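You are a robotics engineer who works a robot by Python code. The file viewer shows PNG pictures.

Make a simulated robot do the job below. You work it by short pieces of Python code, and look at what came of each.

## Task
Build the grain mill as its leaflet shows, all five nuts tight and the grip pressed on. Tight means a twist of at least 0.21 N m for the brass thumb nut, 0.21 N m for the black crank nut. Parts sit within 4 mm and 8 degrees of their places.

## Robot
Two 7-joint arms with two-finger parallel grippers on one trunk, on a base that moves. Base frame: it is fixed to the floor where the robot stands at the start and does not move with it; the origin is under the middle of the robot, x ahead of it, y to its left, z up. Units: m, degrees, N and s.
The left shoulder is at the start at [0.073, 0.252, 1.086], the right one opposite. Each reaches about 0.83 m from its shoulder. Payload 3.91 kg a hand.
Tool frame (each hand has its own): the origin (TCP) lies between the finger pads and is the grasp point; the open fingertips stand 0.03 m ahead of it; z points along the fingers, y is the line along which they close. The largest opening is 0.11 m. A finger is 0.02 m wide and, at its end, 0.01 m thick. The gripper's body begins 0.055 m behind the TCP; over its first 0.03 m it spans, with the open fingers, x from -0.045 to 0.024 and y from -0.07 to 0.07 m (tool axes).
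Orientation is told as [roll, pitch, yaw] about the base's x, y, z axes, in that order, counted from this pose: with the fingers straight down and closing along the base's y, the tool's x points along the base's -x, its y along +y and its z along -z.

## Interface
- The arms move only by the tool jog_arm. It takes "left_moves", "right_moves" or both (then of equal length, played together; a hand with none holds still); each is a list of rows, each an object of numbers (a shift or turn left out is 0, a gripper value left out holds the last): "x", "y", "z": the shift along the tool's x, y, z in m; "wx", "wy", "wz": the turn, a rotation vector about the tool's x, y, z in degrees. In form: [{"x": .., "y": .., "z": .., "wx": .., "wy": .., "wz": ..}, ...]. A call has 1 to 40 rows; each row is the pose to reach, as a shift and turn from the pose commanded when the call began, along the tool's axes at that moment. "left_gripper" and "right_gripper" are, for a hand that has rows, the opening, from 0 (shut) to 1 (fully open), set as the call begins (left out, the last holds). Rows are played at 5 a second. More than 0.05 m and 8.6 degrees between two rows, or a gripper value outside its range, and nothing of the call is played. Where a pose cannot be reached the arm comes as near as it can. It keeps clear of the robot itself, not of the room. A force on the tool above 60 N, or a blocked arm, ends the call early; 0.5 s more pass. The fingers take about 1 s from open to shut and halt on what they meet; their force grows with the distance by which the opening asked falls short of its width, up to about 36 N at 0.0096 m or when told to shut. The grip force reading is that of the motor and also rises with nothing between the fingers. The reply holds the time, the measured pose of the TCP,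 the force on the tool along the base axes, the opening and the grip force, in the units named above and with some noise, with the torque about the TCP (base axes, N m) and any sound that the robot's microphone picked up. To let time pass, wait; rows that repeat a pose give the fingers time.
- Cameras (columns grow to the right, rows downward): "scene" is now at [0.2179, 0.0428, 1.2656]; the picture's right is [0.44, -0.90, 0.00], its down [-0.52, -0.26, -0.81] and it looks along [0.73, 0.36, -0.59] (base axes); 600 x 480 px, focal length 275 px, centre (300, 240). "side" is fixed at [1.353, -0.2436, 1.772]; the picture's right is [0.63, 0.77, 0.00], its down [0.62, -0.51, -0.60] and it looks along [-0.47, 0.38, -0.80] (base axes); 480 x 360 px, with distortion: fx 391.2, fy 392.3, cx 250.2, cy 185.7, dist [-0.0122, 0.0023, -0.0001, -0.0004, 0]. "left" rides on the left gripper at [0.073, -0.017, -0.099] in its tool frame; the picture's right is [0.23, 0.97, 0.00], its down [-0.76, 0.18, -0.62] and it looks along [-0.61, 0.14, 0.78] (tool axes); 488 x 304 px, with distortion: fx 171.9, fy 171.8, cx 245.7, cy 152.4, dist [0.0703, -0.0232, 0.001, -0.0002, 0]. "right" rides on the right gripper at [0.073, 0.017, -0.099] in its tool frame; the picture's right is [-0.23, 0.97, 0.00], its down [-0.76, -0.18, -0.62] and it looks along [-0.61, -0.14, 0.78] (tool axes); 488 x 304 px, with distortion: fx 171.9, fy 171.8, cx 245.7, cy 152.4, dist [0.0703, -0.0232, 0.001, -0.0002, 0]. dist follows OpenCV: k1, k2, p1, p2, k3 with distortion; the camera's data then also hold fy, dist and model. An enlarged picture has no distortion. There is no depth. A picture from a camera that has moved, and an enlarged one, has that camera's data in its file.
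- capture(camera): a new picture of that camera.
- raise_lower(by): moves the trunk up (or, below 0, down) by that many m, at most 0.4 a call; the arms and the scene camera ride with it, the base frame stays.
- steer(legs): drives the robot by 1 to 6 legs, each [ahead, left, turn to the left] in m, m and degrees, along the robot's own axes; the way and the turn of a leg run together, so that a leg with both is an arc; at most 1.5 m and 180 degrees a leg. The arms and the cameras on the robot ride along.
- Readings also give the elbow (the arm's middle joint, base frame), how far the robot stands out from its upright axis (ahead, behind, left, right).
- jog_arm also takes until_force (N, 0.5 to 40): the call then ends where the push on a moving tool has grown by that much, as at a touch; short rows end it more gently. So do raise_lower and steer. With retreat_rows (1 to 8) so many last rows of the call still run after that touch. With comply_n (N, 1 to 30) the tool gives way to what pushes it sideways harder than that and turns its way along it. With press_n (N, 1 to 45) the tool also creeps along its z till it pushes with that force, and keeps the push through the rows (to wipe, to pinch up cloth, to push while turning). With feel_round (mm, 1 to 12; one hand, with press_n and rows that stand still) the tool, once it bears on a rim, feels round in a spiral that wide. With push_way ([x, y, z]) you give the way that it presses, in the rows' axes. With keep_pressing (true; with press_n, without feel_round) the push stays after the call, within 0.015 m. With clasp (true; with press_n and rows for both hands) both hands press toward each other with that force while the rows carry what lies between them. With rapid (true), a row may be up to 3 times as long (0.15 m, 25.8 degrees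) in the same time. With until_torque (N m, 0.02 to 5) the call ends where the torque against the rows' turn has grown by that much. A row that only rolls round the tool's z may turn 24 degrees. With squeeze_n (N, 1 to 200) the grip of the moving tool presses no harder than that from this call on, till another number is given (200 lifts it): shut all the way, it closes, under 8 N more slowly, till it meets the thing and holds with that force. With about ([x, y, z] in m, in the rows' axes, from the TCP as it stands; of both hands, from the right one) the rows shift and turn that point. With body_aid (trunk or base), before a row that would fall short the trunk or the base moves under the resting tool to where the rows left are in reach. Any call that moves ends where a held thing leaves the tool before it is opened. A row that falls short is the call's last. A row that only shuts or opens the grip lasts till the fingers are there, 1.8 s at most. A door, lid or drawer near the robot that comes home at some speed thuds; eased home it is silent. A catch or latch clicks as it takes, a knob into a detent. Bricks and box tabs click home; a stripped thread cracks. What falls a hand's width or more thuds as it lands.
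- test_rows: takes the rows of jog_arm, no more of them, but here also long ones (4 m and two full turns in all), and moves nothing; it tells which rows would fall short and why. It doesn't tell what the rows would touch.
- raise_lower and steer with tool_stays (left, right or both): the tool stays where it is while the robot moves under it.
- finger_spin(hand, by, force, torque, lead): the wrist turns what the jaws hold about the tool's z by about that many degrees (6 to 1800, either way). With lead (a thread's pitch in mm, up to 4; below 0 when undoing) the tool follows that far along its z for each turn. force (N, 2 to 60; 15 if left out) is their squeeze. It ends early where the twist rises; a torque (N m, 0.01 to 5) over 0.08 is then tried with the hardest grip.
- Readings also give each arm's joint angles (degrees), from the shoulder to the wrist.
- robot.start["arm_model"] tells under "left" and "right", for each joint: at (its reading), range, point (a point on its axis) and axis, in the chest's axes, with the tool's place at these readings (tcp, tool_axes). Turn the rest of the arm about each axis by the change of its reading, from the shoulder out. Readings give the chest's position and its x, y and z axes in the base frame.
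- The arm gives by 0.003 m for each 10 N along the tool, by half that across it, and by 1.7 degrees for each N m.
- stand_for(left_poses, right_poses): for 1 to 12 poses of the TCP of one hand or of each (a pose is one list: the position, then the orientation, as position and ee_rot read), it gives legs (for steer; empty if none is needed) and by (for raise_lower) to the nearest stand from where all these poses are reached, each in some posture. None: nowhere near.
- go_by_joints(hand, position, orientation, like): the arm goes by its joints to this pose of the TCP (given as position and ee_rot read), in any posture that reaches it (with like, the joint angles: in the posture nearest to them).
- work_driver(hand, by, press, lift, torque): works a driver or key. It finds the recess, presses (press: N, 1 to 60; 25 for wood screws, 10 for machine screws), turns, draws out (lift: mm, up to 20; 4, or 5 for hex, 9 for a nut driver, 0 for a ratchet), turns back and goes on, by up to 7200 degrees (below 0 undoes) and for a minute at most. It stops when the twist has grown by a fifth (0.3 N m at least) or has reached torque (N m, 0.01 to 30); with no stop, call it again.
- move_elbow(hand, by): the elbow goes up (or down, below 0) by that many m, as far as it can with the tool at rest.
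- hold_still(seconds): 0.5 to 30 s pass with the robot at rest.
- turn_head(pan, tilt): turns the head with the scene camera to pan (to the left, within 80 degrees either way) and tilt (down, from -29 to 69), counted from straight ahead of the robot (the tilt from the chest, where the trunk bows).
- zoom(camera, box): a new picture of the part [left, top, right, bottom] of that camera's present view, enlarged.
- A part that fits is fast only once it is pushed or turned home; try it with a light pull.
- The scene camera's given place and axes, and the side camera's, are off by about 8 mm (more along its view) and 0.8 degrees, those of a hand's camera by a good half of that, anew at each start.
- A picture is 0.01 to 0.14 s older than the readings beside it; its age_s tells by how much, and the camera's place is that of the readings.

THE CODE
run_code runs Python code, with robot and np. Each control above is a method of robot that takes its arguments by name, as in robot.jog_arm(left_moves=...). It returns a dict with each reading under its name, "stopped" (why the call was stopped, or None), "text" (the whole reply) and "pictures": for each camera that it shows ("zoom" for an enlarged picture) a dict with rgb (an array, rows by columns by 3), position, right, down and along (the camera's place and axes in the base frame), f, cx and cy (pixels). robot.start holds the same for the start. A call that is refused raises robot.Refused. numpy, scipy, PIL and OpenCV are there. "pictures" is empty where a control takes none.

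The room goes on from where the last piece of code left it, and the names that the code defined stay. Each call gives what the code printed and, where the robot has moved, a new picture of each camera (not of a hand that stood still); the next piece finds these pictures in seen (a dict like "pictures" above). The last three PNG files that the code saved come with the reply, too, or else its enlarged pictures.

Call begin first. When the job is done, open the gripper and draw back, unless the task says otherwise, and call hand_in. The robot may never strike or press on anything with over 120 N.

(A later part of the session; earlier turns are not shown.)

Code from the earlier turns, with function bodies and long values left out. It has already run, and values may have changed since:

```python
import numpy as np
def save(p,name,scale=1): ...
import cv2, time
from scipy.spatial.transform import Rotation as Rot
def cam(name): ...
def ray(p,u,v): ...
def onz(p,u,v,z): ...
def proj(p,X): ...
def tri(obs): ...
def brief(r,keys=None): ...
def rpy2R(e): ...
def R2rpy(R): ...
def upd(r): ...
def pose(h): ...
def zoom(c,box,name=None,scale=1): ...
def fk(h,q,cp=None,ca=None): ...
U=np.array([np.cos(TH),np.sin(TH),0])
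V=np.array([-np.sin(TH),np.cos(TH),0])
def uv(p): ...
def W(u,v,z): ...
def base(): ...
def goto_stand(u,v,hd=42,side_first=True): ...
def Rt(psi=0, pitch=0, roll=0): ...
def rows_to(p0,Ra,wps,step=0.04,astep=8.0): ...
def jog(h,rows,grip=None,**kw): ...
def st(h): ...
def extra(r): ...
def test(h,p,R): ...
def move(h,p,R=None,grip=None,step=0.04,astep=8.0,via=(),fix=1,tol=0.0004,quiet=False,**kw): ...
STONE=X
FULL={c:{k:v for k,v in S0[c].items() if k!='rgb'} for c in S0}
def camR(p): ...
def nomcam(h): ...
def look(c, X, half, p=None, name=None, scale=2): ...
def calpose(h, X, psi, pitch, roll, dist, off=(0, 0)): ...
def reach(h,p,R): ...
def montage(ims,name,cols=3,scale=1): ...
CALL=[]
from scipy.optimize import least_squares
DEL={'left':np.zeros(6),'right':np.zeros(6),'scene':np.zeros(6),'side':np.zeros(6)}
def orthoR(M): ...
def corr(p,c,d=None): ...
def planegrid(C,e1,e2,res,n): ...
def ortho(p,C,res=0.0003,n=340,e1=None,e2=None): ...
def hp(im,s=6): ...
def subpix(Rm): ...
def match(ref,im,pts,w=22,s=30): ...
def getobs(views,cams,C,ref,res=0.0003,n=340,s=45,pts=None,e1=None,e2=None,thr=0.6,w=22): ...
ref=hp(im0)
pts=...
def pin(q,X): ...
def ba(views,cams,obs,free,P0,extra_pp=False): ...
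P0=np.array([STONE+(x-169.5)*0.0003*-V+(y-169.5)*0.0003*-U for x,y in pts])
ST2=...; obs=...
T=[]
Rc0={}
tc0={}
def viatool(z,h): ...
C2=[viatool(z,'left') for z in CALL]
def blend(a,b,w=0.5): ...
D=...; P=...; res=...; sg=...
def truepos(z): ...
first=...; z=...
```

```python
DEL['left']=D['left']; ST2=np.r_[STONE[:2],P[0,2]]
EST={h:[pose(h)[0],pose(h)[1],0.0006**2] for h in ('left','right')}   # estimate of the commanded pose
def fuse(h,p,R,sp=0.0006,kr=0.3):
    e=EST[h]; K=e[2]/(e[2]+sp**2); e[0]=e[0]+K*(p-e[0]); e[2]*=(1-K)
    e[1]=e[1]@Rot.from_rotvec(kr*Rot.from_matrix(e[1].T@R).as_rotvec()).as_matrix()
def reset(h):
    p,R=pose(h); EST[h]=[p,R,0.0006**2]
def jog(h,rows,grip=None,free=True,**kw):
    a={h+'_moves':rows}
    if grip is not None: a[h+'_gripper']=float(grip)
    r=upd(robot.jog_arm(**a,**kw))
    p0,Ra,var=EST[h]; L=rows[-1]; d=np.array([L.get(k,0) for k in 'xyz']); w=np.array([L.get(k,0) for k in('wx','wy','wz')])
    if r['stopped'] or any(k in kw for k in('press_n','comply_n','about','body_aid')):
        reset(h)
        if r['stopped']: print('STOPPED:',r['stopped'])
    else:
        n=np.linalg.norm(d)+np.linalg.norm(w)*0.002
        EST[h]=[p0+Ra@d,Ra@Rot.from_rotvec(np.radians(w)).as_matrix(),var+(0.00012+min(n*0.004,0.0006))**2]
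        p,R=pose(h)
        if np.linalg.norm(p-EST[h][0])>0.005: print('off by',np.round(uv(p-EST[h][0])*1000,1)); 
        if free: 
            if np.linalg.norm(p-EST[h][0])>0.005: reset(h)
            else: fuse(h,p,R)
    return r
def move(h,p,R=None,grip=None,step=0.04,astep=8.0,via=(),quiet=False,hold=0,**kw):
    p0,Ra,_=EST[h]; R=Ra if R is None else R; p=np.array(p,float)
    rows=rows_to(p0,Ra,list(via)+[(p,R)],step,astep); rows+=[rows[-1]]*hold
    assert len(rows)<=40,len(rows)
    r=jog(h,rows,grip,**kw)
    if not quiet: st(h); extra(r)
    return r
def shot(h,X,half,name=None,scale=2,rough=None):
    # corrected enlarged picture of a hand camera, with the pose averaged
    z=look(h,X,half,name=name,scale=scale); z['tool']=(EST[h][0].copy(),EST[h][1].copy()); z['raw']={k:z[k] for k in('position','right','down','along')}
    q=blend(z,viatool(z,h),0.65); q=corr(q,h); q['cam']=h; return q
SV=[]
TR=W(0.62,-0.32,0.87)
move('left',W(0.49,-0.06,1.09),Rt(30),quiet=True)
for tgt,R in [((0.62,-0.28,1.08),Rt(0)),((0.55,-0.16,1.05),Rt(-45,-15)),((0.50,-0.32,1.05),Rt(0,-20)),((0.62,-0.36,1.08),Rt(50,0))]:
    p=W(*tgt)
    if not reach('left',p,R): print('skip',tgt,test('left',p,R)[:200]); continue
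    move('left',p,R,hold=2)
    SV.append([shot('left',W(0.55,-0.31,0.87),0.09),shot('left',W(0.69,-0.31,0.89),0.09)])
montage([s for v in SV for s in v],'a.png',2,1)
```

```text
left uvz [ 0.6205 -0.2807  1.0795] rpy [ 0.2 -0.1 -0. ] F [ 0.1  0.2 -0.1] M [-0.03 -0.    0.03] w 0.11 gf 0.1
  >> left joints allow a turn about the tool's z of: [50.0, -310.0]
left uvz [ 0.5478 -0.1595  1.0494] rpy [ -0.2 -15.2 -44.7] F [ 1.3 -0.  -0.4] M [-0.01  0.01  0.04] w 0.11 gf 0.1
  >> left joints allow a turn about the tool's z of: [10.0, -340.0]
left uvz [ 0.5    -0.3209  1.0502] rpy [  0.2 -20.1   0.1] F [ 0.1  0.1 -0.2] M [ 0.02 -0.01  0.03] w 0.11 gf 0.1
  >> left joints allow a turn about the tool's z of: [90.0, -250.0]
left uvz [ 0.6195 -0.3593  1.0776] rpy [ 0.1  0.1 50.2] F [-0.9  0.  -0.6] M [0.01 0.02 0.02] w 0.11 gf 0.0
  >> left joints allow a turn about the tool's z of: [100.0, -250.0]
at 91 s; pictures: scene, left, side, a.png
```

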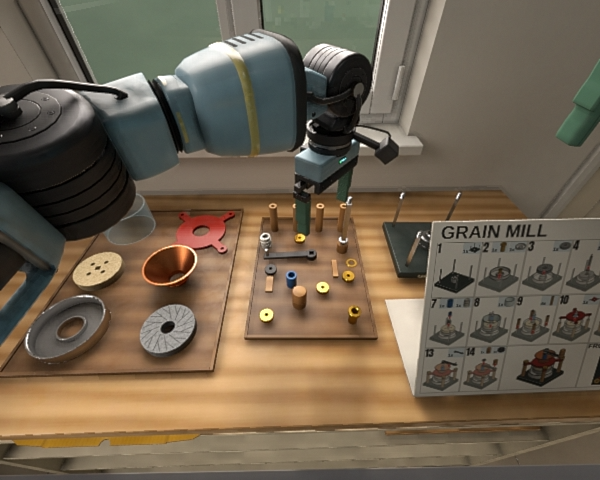

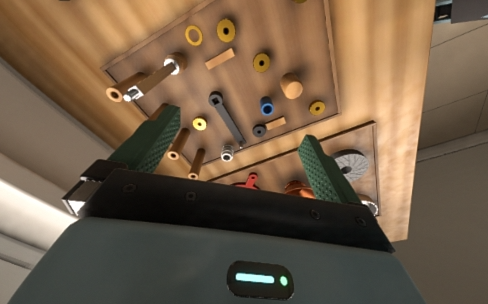

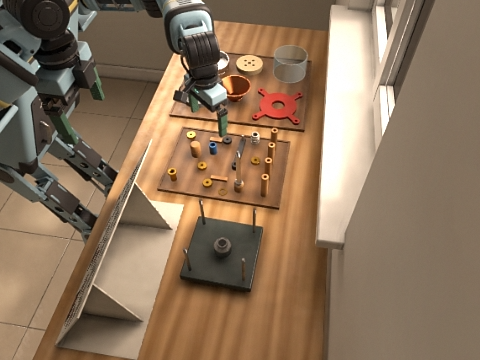

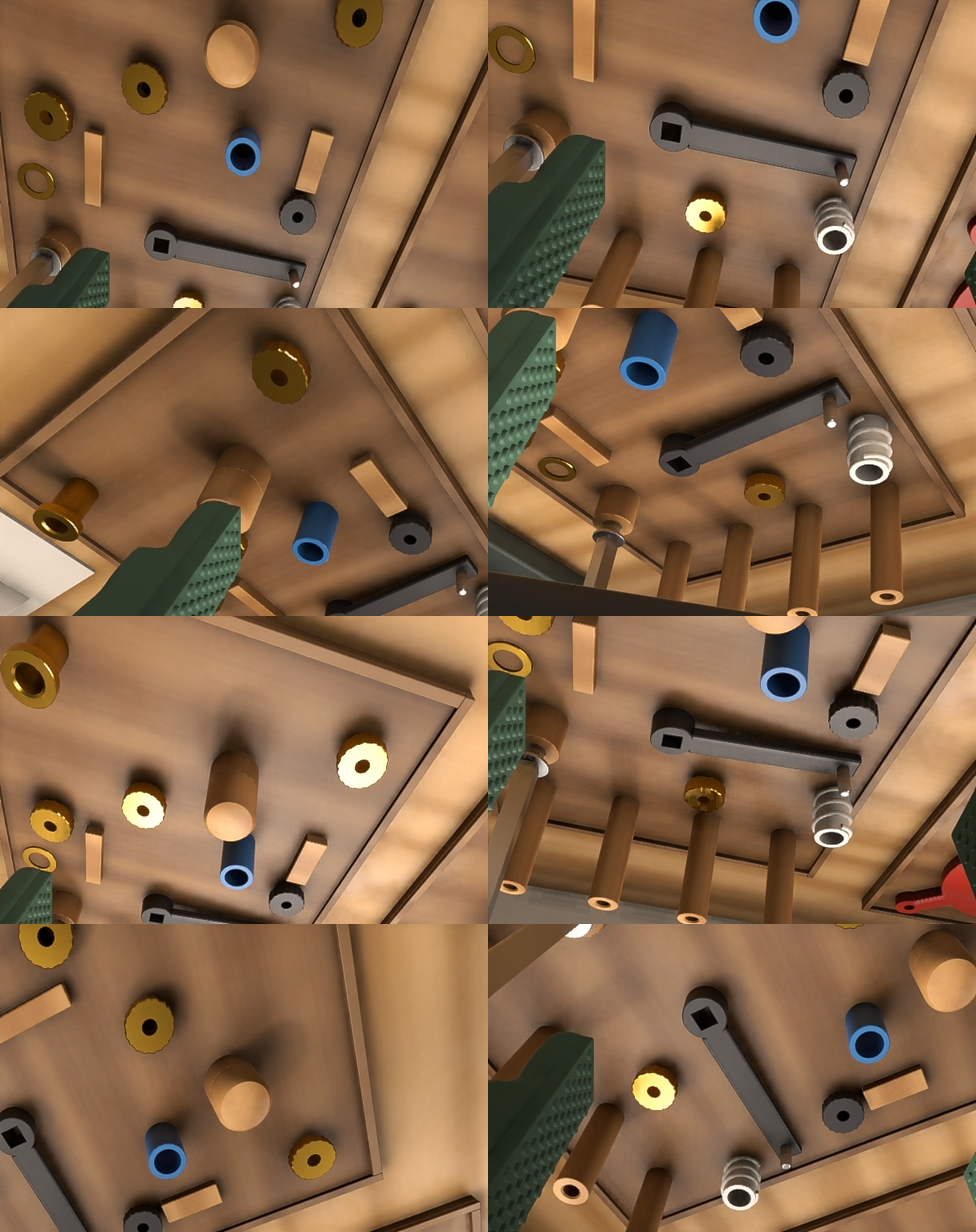

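```python
from scipy.ndimage import map_coordinates
def edgepts(q,C,r,band,n=72,axis=None,arc=None):
    im=cv2.GaussianBlur(np.asarray(q['rgb']).astype(np.float32),(0,0),0.7); hh,ww=im.shape[:2]
    t=np.linspace(0,2*np.pi,n,endpoint=False) if arc is None else np.radians(np.linspace(arc[0],arc[1],n))
    d=np.cos(t)[:,None]*U+np.sin(t)[:,None]*V
    s=np.linspace(-band,band,41); X=C+d[:,None,:]*(r+s)[None,:,None]
    px=proj(q,X.reshape(-1,3)).reshape(n,41,2)
    ok=(px[...,0].min(1)>2)&(px[...,0].max(1)<ww-3)&(px[...,1].min(1)>2)&(px[...,1].max(1)<hh-3)
    val=np.stack([map_coordinates(im[...,k],[px[...,1],px[...,0]],order=1) for k in range(3)],-1)
    val=np.sqrt(val+5)
    g=np.linalg.norm(np.gradient(val,axis=1),axis=-1); 
    from scipy.ndimage import gaussian_filter1d
    g=gaussian_filter1d(g,1.5,axis=1); k=g.argmax(1); ok&=(k>1)&(k<39)
    L=np.linalg.norm(px[:,-1]-px[:,0],axis=1)/40
    ok&=g.max(1)/np.maximum(L,1e-3)>0.15
    return px[np.arange(n),k][ok]
def rays(q,px):
    px=np.atleast_2d(px); d=np.outer((px[:,0]-q['cx'])/q['f'],q['right'])+np.outer((px[:,1]-q['cy'])/q.get('fy',q['f']),q['down'])+q['along']
    return d
def fitcircle(views,C,r,band=0.002,fixz=False,fixr=False,iters=3,arc=None,ret=False):
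    C=np.array(C,float)
    for it in range(iters):
        E=[(q,edgepts(q,C,r,band*(1 if it==0 else 0.6),arc=arc)) for q in views]; E=[(q,e) for q,e in E if len(e)>5]
        if not E: print('no edges'); return C,r,9
        RS=[(q['position'],rays(q,e)) for q,e in E]
        def f(x):
            z=C[2] if fixz else x[2]; rr=r if fixr else x[3]; out=[]
            for o,d in RS:
                X=o+d*((z-o[2])/d[:,2])[:,None]; out.append((np.linalg.norm(X[:,:2]-x[:2],axis=1)-rr)*1000)
            return np.concatenate(out+[[(x[2]-C[2])*10,(x[3]-r)*10]])
        s=least_squares(f,np.r_[C,r],loss='cauchy',f_scale=0.3,x_scale=0.001)
        C=np.r_[s.x[:2],C[2] if fixz else s.x[2]]; r=r if fixr else s.x[3]
    return C,r,float(np.median(np.abs(s.fun)))
def draw(q,circles=(),points=(),scale=2,col=(0,255,0),lines=()):
    im=cv2.resize(np.asarray(q['rgb']).astype(np.uint8),None,fx=scale,fy=scale,interpolation=cv2.INTER_CUBIC)
    f=lambda X:(((proj(q,X)+0.5)*scale-0.5)*16).astype(np.int32)
    for c in circles:
        t=np.linspace(0,2*np.pi,40,endpoint=False); X=c[0]+c[1]*(np.cos(t)[:,None]*U+np.sin(t)[:,None]*V)
        for x in f(X): cv2.circle(im,tuple(int(a) for a in x),14,c[2] if len(c)>2 else col,-1,cv2.LINE_AA,4)
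    for X in points: cv2.circle(im,tuple(int(a) for a in f(X)[0]),40,(255,0,0),1,cv2.LINE_AA,4)
    for A,B in lines: cv2.line(im,tuple(int(a) for a in f(A)[0]),tuple(int(a) for a in f(B)[0]),(255,0,255),1,cv2.LINE_AA,4)
    return im
T_={'nutA':[(0,0,359,18),(1,0,279,69),(2,0,362,150),(3,0,314,237)],'nutB':[(0,0,144,88),(2,0,143,194),(3,0,150,103)],'nutC':[(0,0,46,116),(2,0,50,207),(3,0,46,13)],
'nutD':[(0,1,218,216),(1,1,276,188),(2,1,215,182),(3,1,166,168)],'washer':[(0,0,36,181),(1,1,69,161),(2,0,38,243)],'grip':[(0,0,232,55),(2,0,231,205),(3,0,246,182)],
'blue':[(0,0,243,156),(1,0,311,242),(1,1,155,64),(2,0,236,259),(3,0,166,236),(3,1,381,120)],'black':[(0,0,298,216),(0,1,358,96),(1,0,409,231),(1,1,278,50),(2,0,287,289),(3,1,355,192)],
'crank':[(0,1,184,131),(1,1,194,155),(2,1,185,126),(3,1,217,92)],'pin':[(0,1,356,182),(1,1,344,115),(3,1,298,241)],'spring':[(0,1,347,239),(1,1,382,164),(2,1,344,221),(3,1,251,271)],
'bush':[(1,0,57,215),(2,0,30,62)],'sp2':[(1,1,314,304),(2,1,203,301)],'sp3':[(2,1,115,287),(3,1,83,266)]}
PT={}
for k,L in T_.items():
    X,e=tri([(SV[a][b],u,v) for a,b,u,v in L]); PT[k]=X; print(k,uv(X),e)
RR={'nutA':0.013,'nutB':0.013,'nutC':0.013,'nutD':0.013,'washer':0.0115,'blue':0.0095,'black':0.013,'crank':0.011,'spring':0.0095,'bush':0.013,'sp3':0.009}
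for k,r_ in RR.items():
    vs=[SV[a][b] for a,b,u,v in T_[k]]; C,r_,e=fitcircle(vs,PT[k],r_); print(k,uv(C),round(r_*2000,1),round(e,2))
```

```text
nutA [ 0.5216 -0.2464  0.8735] [0.0005, 0.0009, 0.0006, 0.0011]
nutB [ 0.5855 -0.3655  0.8731] [0.0002, 0.0005, 0.0006]
nutC [ 0.6159 -0.427   0.8711] [0.0006, 0.001, 0.0013]
nutD [ 0.7414 -0.3197  0.8738] [0.001, 0.0008, 0.0011, 0.0008]
washer [ 0.6645 -0.4444  0.859 ] [0.0008, 0.0005, 0.0004]
grip [ 0.5542 -0.3128  0.904 ] [0.0004, 0.0002, 0.0003]
blue [ 0.605  -0.2976  0.8926] [0.0004, 0.0006, 0.0007, 0.0009, 0.0009, 0.001]
black [ 0.6404 -0.2492  0.8742] [0.0002, 0.0009, 0.0011, 0.0005, 0.0006, 0.001]
crank [ 0.6861 -0.3463  0.8749] [0.0001, 0.0004, 0.0007, 0.0009]
pin [ 0.6894 -0.2373  0.8854] [0.0005, 0.0004, 0.0001]
spring [ 0.7274 -0.2335  0.8938] [0.0005, 0.0004, 0.0004, 0.0008]
bush [ 0.5106 -0.4202  0.8945] [0.0002, 0.0002]
sp2 [ 0.7863 -0.3136  0.9405] [0.0, 0.0]
sp3 [ 0.7348 -0.3536  0.9808] [0.0209, 0.0209]
nutA [ 0.522  -0.2462  0.8722] 27.2 0.31
nutB [ 0.5863 -0.3659  0.872 ] 27.5 0.24
nutC [ 0.6163 -0.4269  0.8724] 27.5 0.27
nutD [ 0.742  -0.3197  0.8735] 27.0 0.35
washer [ 0.6635 -0.4433  0.8605] 25.4 0.32
blue [ 0.604  -0.2979  0.8921] 19.4 0.35
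black [ 0.6413 -0.2491  0.8729] 27.6 0.32
crank [ 0.6856 -0.3466  0.8755] 24.5 0.46
spring [ 0.7268 -0.2338  0.8932] 19.5 0.31
bush [ 0.5109 -0.4204  0.8961] 25.0 0.2
no edges
sp3 [ 0.5816 -0.4327  1.1833] 0.0 9
at 91 s; pictures: none, as the robot has not moved
```

```python
MV=[];SPV=[]
MILL=W(0.71,-0.62,0.9)
for tgt,R in [((0.63,-0.37,1.09),Rt(-40,0)),((0.68,-0.38,1.09),Rt(-40,-20)),((0.56,-0.33,1.08),Rt(-30,-15))]:
    p=W(*tgt)
    if not reach('left',p,R): print('skip',tgt,test('left',p,R)[:200]); continue
    move('left',p,R,hold=2)
    MV.append(shot('left',MILL,0.12)); SPV.append(shot('left',W(0.72,-0.43,0.93),0.08))
montage([x for a in zip(MV,SPV) for x in a],'a.png',2,1)
```

```text
left uvz [ 0.6309 -0.37    1.0902] rpy [ -0.1   0.1 -40. ] F [ 0.5 -0.  -0.4] M [ 0.01 -0.01  0.01] w 0.11 gf 0.1
  >> left joints allow a turn about the tool's z of: [0.0, -340.0]
left uvz [ 0.6791 -0.3784  1.0913] rpy [  0.2 -19.9 -40. ] F [-0.4  0.9  0. ] M [-0.03 -0.01 -0.02] w 0.11 gf 0.1
  >> left joints allow a turn about the tool's z of: [10.0, -330.0]
left uvz [ 0.5607 -0.3312  1.0805] rpy [  0.  -15.3 -30. ] F [0.6 0.3 0.1] M [0.03 0.   0.01] w 0.11 gf 0.1
  >> left joints allow a turn about the tool's z of: [40.0, -300.0]
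at 97 s; pictures: scene, left, side, a.png
```

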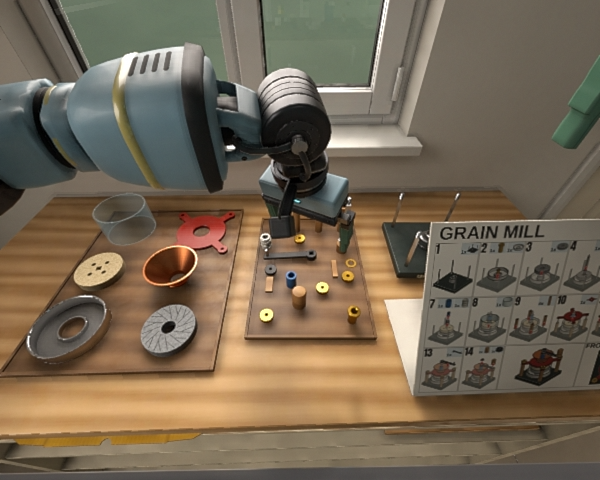

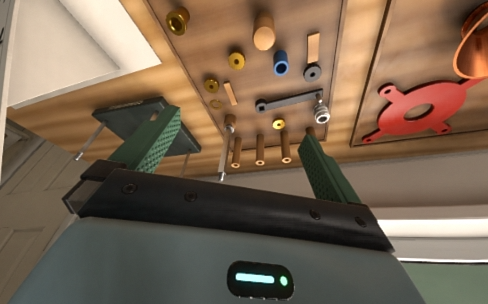

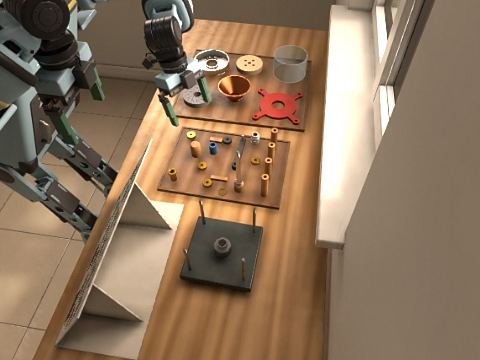

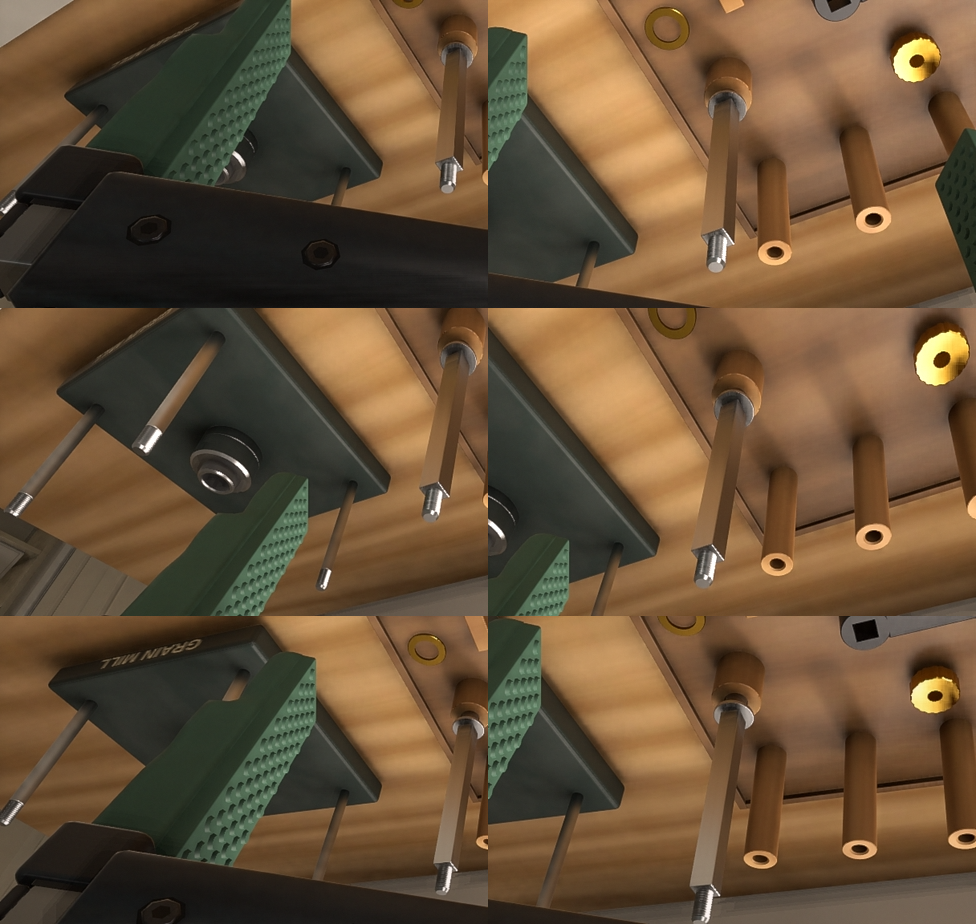

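```python
CIR={}
for k,r_ in RR.items():
    if k=='sp3': continue
    vs=[SV[a][b] for a,b,u,v in T_[k]]; C,r_,e=fitcircle(vs,PT[k],r_); CIR[k]=(C,r_)
for k,L in {'sp4':[(0,286,252),(1,289,256),(2,272,243)],'sp3':[(0,385,219),(1,385,229),(2,371,233)]}.items():
    X,e=tri([(SPV[a],u,v) for a,u,v in L]); C,r_,e=fitcircle(SPV,X,0.009); CIR[k]=(C,r_); print(k,uv(C),r_*2000,e)
X,e=tri([(SPV[0],227,266),(SPV[1],215,273),(SPV[2],212,303)]); print('spindle top',uv(X),e); PT['spindle']=X
CV=[corr(blend(a,b),'left') for a,b in zip(CALL,C2)]
C,r_,e=fitcircle(CV,ST2,0.047,band=0.005,fixz=True); CIR['stone']=(C,r_); print('stone',uv(C),r_*2000,e)
C,r_,e=fitcircle(CV,C,0.013,band=0.002,fixz=True); CIR['stoneh']=(C,r_); print('stone hole',uv(C),r_*2000,e)
move('left',W(0.42,0.2,1.15),Rt(0),via=[(W(0.5,-0.2,1.15),Rt(0))],hold=2)
sc=cam('scene')
SD=[look('side',W(0.56,-0.33,0.87),0.09),look('side',W(0.72,-0.33,0.89),0.09),look('side',STONE,0.08),look('side',MILL,0.12)]
SC=[look('scene',W(0.56,-0.33,0.87),0.09,sc),look('scene',W(0.72,-0.33,0.89),0.09,sc),look('scene',STONE,0.08,sc)]
montage([draw(q,CIR.values(),scale=1) for q in SD[:2]+SC[:2]],'a.png',2,1)
```

```text
sp4 [ 0.7845 -0.4327  0.9407] 20.080030421803908 0.22862380108559094
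sp3 [ 0.7854 -0.3723  0.9412] 19.952806764357764 0.26793611558284003
spindle top [ 0.7106 -0.4265  1.0189] [0.0005, 0.0006, 0.0001]
stone [ 0.4962 -0.0592  0.8786] 99.5107412519614 0.2861413677398353
stone hole [ 0.4961 -0.0592  0.8786] 26.780304629821796 0.23799698084873197
left uvz [0.4204 0.1995 1.1514] rpy [-0.2  0.  -0. ] F [ 0.1 -0.6  0.6] M [-0.02  0.02  0.  ] w 0.11 gf 0.0
  >> left joints allow a turn about the tool's z of: [10.0, -320.0]
at 101 s; pictures: scene, left, side, a.png
```

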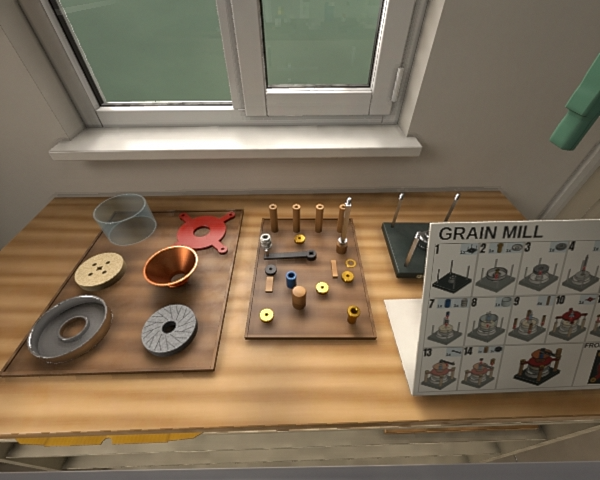

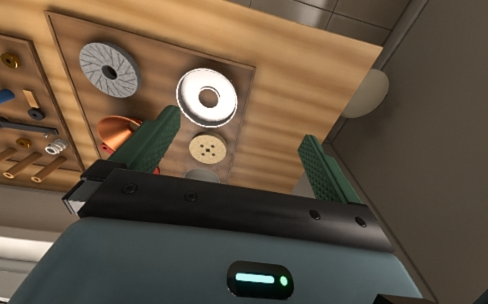

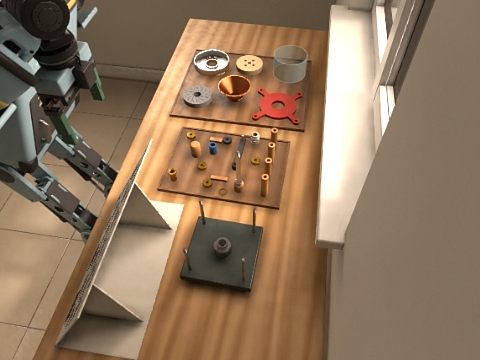

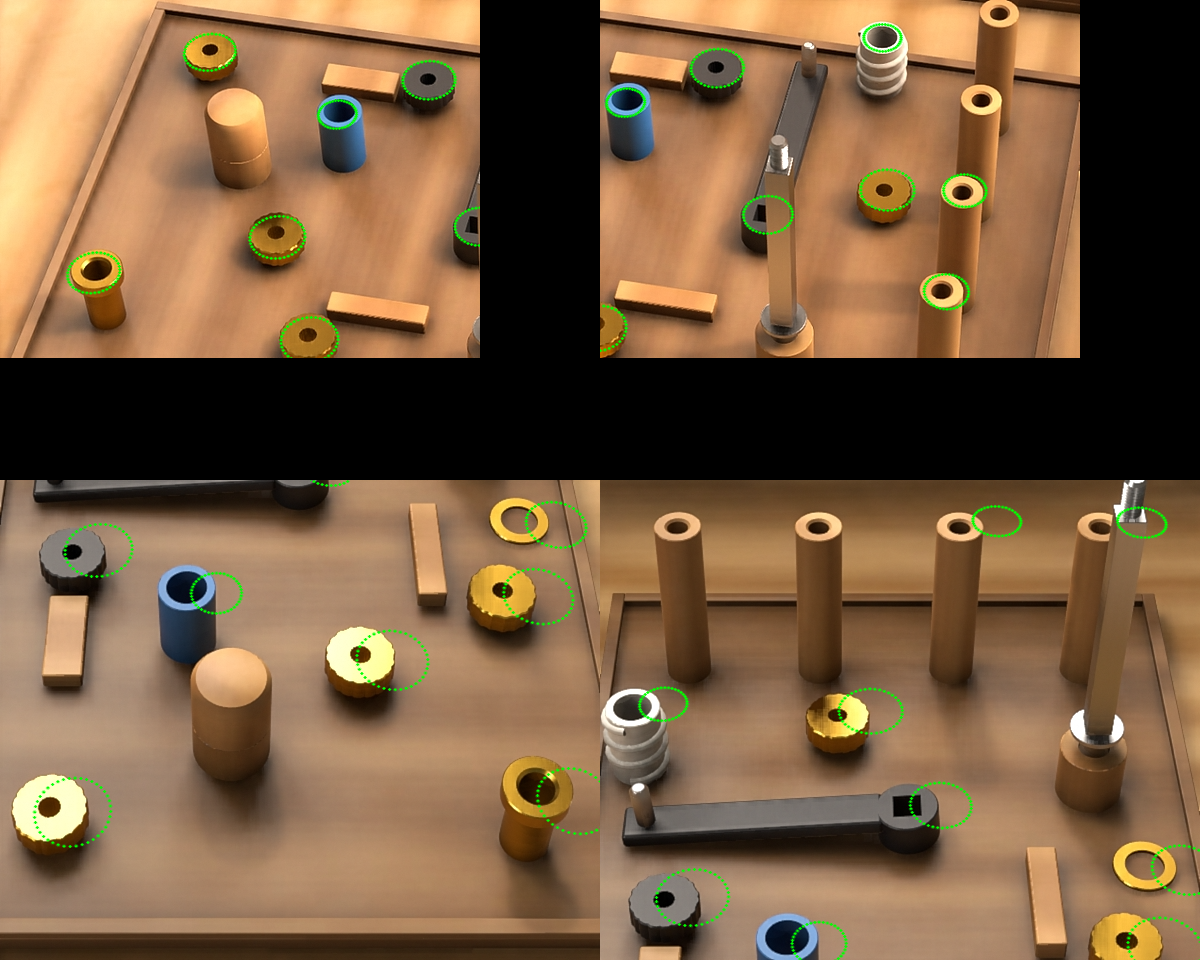

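```python
P3={k:v[0] for k,v in CIR.items()}; P3['spindle']=PT['spindle']
OB={'side':[(SD[0],{'nutA':(210,49),'blue':(340,111),'black':(428,79),'nutB':(276,233),'bush':(97,269),'nutC':(308,335)}),(SD[1],{'blue':(27,100),'black':(116,67),'spring':(283,37),'nutD':(284,190),'sp3':(362,192),'sp4':(341,291),'spindle':(179,142)})],
'scene':[(SC[0],{'black':(73,71),'blue':(187,104),'nutB':(360,174),'nutC':(502,111),'washer':(519,41),'nutA':(49,327),'bush':(537,307)}),(SC[1],{'spring':(32,227),'nutD':(237,235),'sp3':(359,47),'sp4':(498,46),'crank':(307,326),'washer':(545,386),'black':(64,419),'nutC':(527,461)})]}
def fitcam(c):
    def f(d):
        out=[]
        for z,o in OB[c]:
            q=corr(z,c,d); pp,zc=pin(q,np.array([P3[k] for k in o])); out.append(((pp-np.array(list(o.values())))*(zc/q['f'])[:,None]*1000).ravel())
        return np.concatenate(out+[d/np.r_[[0.008]*3,[0.012]*3]*0.4])
    s=least_squares(f,DEL[c],x_scale=0.001,loss='soft_l1',f_scale=0.5); DEL[c]=s.x; print(c,s.x[:3]*1000,np.degrees(s.x[3:]),s.fun[:-6].std())
for c,zs in (('side',SD[2]),('scene',SC[2])):
    fitcam(c); q=corr(zs,c); C,r_,e=fitcircle([q],CIR['stoneh'][0],CIR['stoneh'][1],band=0.003,fixz=True); print(uv(C),r_*2000,e)
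    OB[c].append((zs,{'stoneh':proj(q,C)[0],'stone':proj(q,C)[0]})); fitcam(c)
def side(X,half,name=None,scale=2):
    q=corr(look('side',X,half,corr(FULL['side'],'side'),name,scale),'side'); q['cam']='side'; return q
def scene(X,half,name=None,scale=2,sc=None):
    q=corr(look('scene',X,half,corr(cam('scene') if sc is None else sc,'scene'),name,scale),'scene'); q['cam']='scene'; return q
ms=side(MILL,0.13); save(ms,'a.png',2)
save(MV[1],'b.png',2)
save(scene(MILL,0.13),'c.png',1.5)
```

```text
side [ 3.3262  0.5299 -7.9243] [-0.0138 -0.0784 -0.5002] 0.6866123081582648
[ 0.4961 -0.0607  0.8786] 26.614881850695646 0.09155966347362127
side [ 2.2049  3.5447 -8.4156] [ 0.1262 -0.0233 -0.4442] 0.6466136547932066
scene [  2.0748   2.2356 -13.3729] [0.3015 0.9593 0.6357] 0.5967193600007866
[ 0.4964 -0.0594  0.8786] 26.718547969547814 0.08644130363818191
scene [  2.2685   1.8637 -13.8003] [0.27   0.9376 0.6254] 0.5618840151544681
at 101 s; pictures: a.png, b.png, c.png
```

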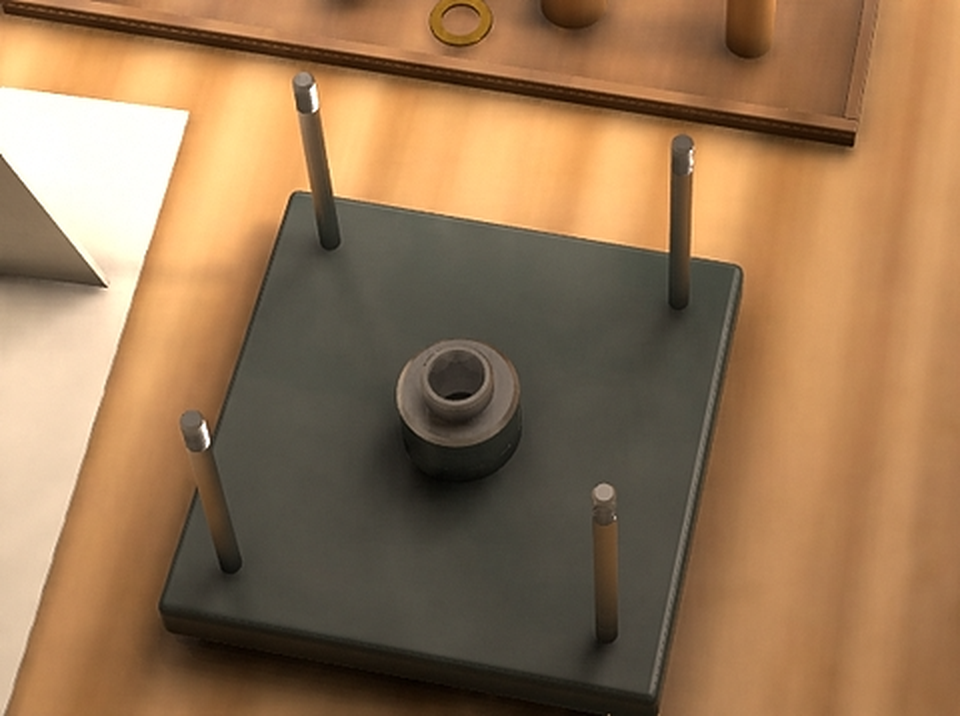

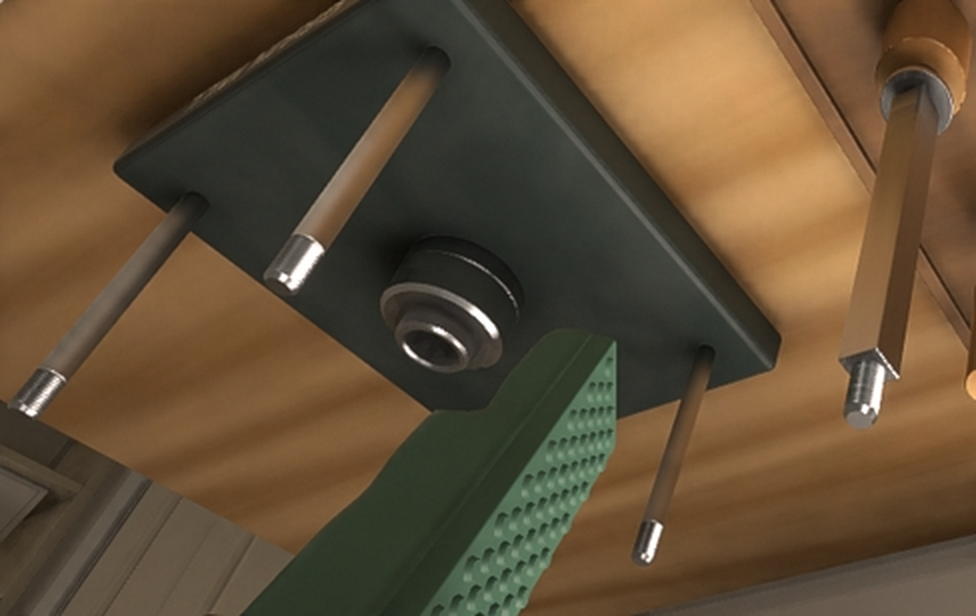

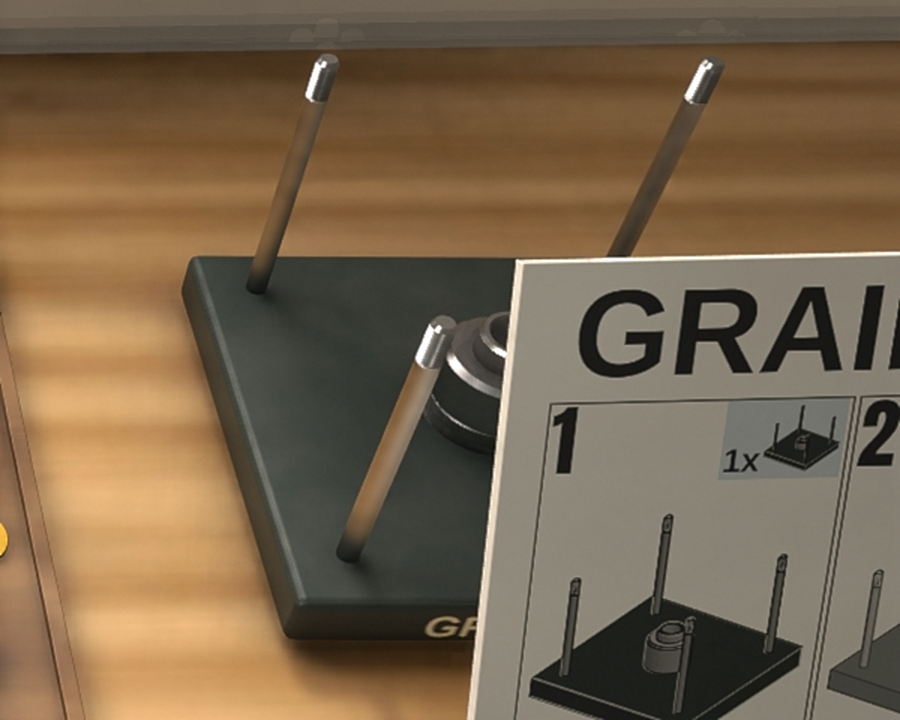

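```python
sc=cam('scene'); mc=scene(MILL,0.13,sc=sc); ml=MV[1]
def px(u,v,s): return ((u+0.5)/s-0.5,(v+0.5)/s-0.5)
def T3(*L):
    X,e=tri([(q,*px(u,v,s)) for q,u,v,s in L]); return X,e
for k,L in {'FL':[(ms,304,79,2),(ml,283,284,2),(mc,442,323,1.5)],'FR':[(ms,190,418,2),(ml,22,409,2)],'BL':[(ms,683,142,2),(ml,643,560,2),(mc,328,59,1.5)],'BR':[(ms,602,492,2),(mc,712,62,1.5)],'hub':[(ms,457,375,2),(ml,433,346,2)],
  'FLfoot':[(ms,329,243,2),(ml,433,60,2),(mc,348,553,1.5)],'BLfoot':[(ms,679,303,2),(ml,705,352,2),(mc,256,289,1.5)]}.items():
    X,e=T3(*L); PT[k]=X; print(k,uv(X),e)
print(fitcircle([ms,ml],PT['hub'],0.0125,band=0.0015)[1]*2000)
sdf=corr(cam('side'),'side'); scf=corr(sc,'scene')
X,e=tri([(mc,*px(515,261,1.5)),(sdf,151,140)]); print('leaf TL',uv(X),e)
print('leaf TR',uv(onz(sdf,67,318,X[2])),'BL',uv(onz(scf,416,395,0.852)),'BR',uv(onz(sdf,56,346,0.852)))
a=side(W(0.52,0.05,0.87),0.13);b=side(W(0.7,0.05,0.88),0.14);c=scene(W(0.52,0.05,0.87),0.12,sc=sc);d=scene(W(0.7,0.05,0.88),0.12,sc=sc)
BV=[a,b,c,d]
montage(BV,'a.png',2)
```

```text
FL [ 0.6398 -0.5661  0.984 ] [0.0001, 0.0006, 0.0005]
FR [ 0.6344 -0.7022  0.9835] [0.0004, 0.0004]
BL [ 0.7762 -0.5712  0.9845] [0.0002, 0.0007, 0.0007]
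BR [ 0.771  -0.7074  0.9852] [0.0001, 0.0001]
hub [ 0.7053 -0.6361  0.9141] [0.0003, 0.0003]
FLfoot [ 0.6393 -0.5675  0.8765] [0.0002, 0.0004, 0.0004]
BLfoot [ 0.7759 -0.572   0.8758] [0.0002, 0.0001, 0.0001]
23.84676047427672
leaf TL [ 0.5215 -0.5031  1.113 ] [0.0019, 0.0019]
leaf TR [ 0.5074 -0.9257  1.113 ] BL [ 0.3715 -0.5107  0.852 ] BR [ 0.3771 -0.9233  0.852 ]
at 101 s; pictures: a.png
```

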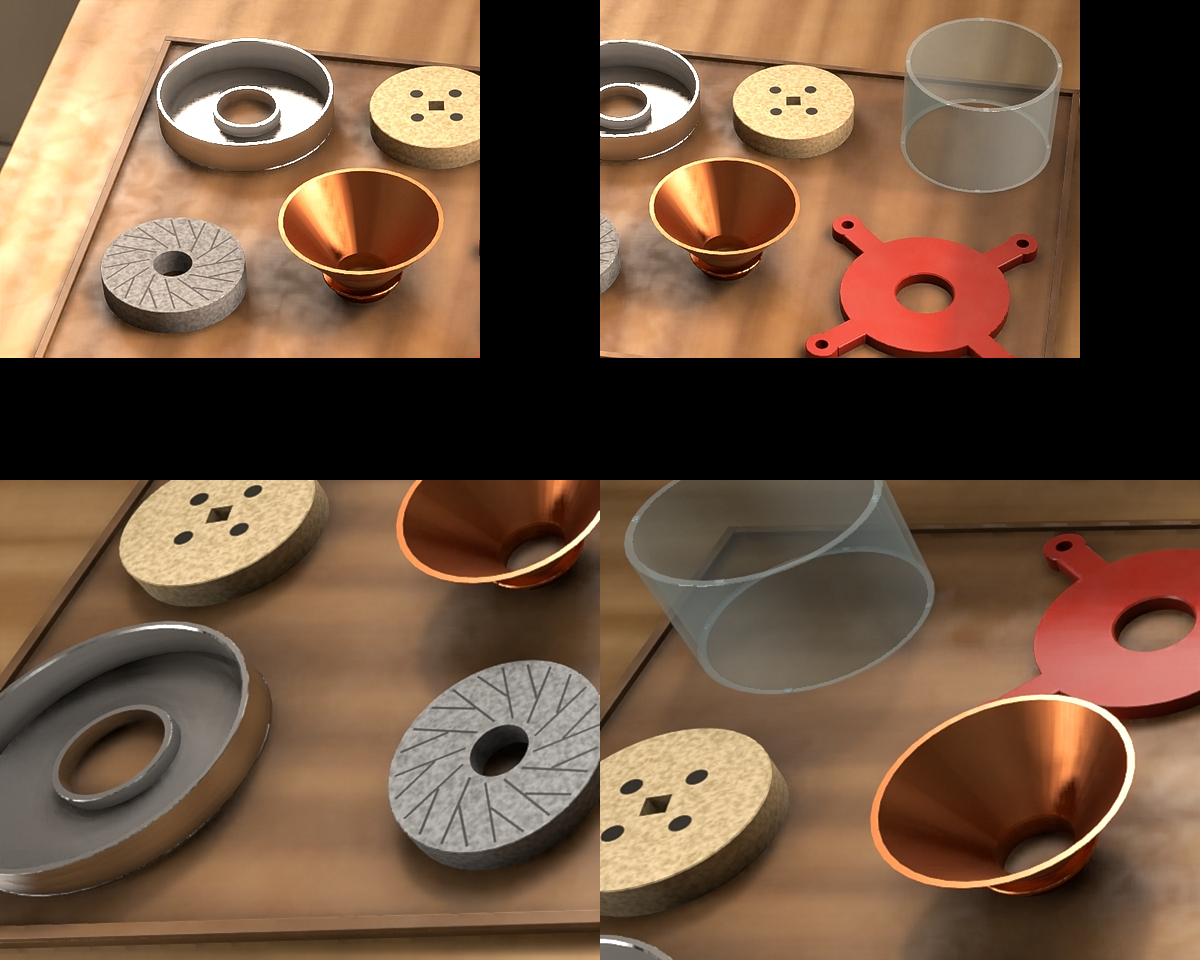

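```python
for k,L in {'pan':[(a,246,91),(c,118,280)],'runner':[(b,194,101),(c,218,34),(d,54,325)],'hopper':[(b,125,205),(d,404,305)],'glass':[(b,383,64),(d,155,40)],'red':[(b,325,292),(d,556,143)]}.items():
    X,e=tri(L); PT[k]=X; print(k,uv(X),e)
LV={k:[] for k in ['pan','runner','hopper','glass','red']}
for tgt,R in [((0.50,0.10,1.08),Rt(0)),((0.62,0.10,1.08),Rt(0,-10)),((0.68,-0.02,1.09),Rt(10,-15))]:
    p=W(*tgt)
    if not reach('left',p,R): print('skip',tgt,test('left',p,R)[:200]); continue
    move('left',p,R,hold=2,quiet=True)
    for k in LV:
        u_,v_=proj(nomcam('left'),PT[k])[0]
        if 20<v_<165 and 30<u_<460: LV[k].append(shot('left',PT[k],0.1 if k=='red' else 0.075))
montage([x for k in LV for x in LV[k]],'a.png',3,0.8); print({k:len(v) for k,v in LV.items()})
```

```text
pan [0.5025 0.1321 0.8766] [0.0077, 0.0077]
runner [0.6483 0.1478 0.8779] [0.0, 0.0001, 0.0001]
hopper [ 0.6257 -0.0353  0.9135] [0.0001, 0.0001]
glass [0.7993 0.1429 0.9313] [0.0017, 0.0017]
red [ 0.7807 -0.0568  0.8689] [0.0007, 0.0007]
{'pan': 1, 'runner': 3, 'hopper': 2, 'glass': 2, 'red': 2}
at 105 s; pictures: scene, left, side, a.png
```

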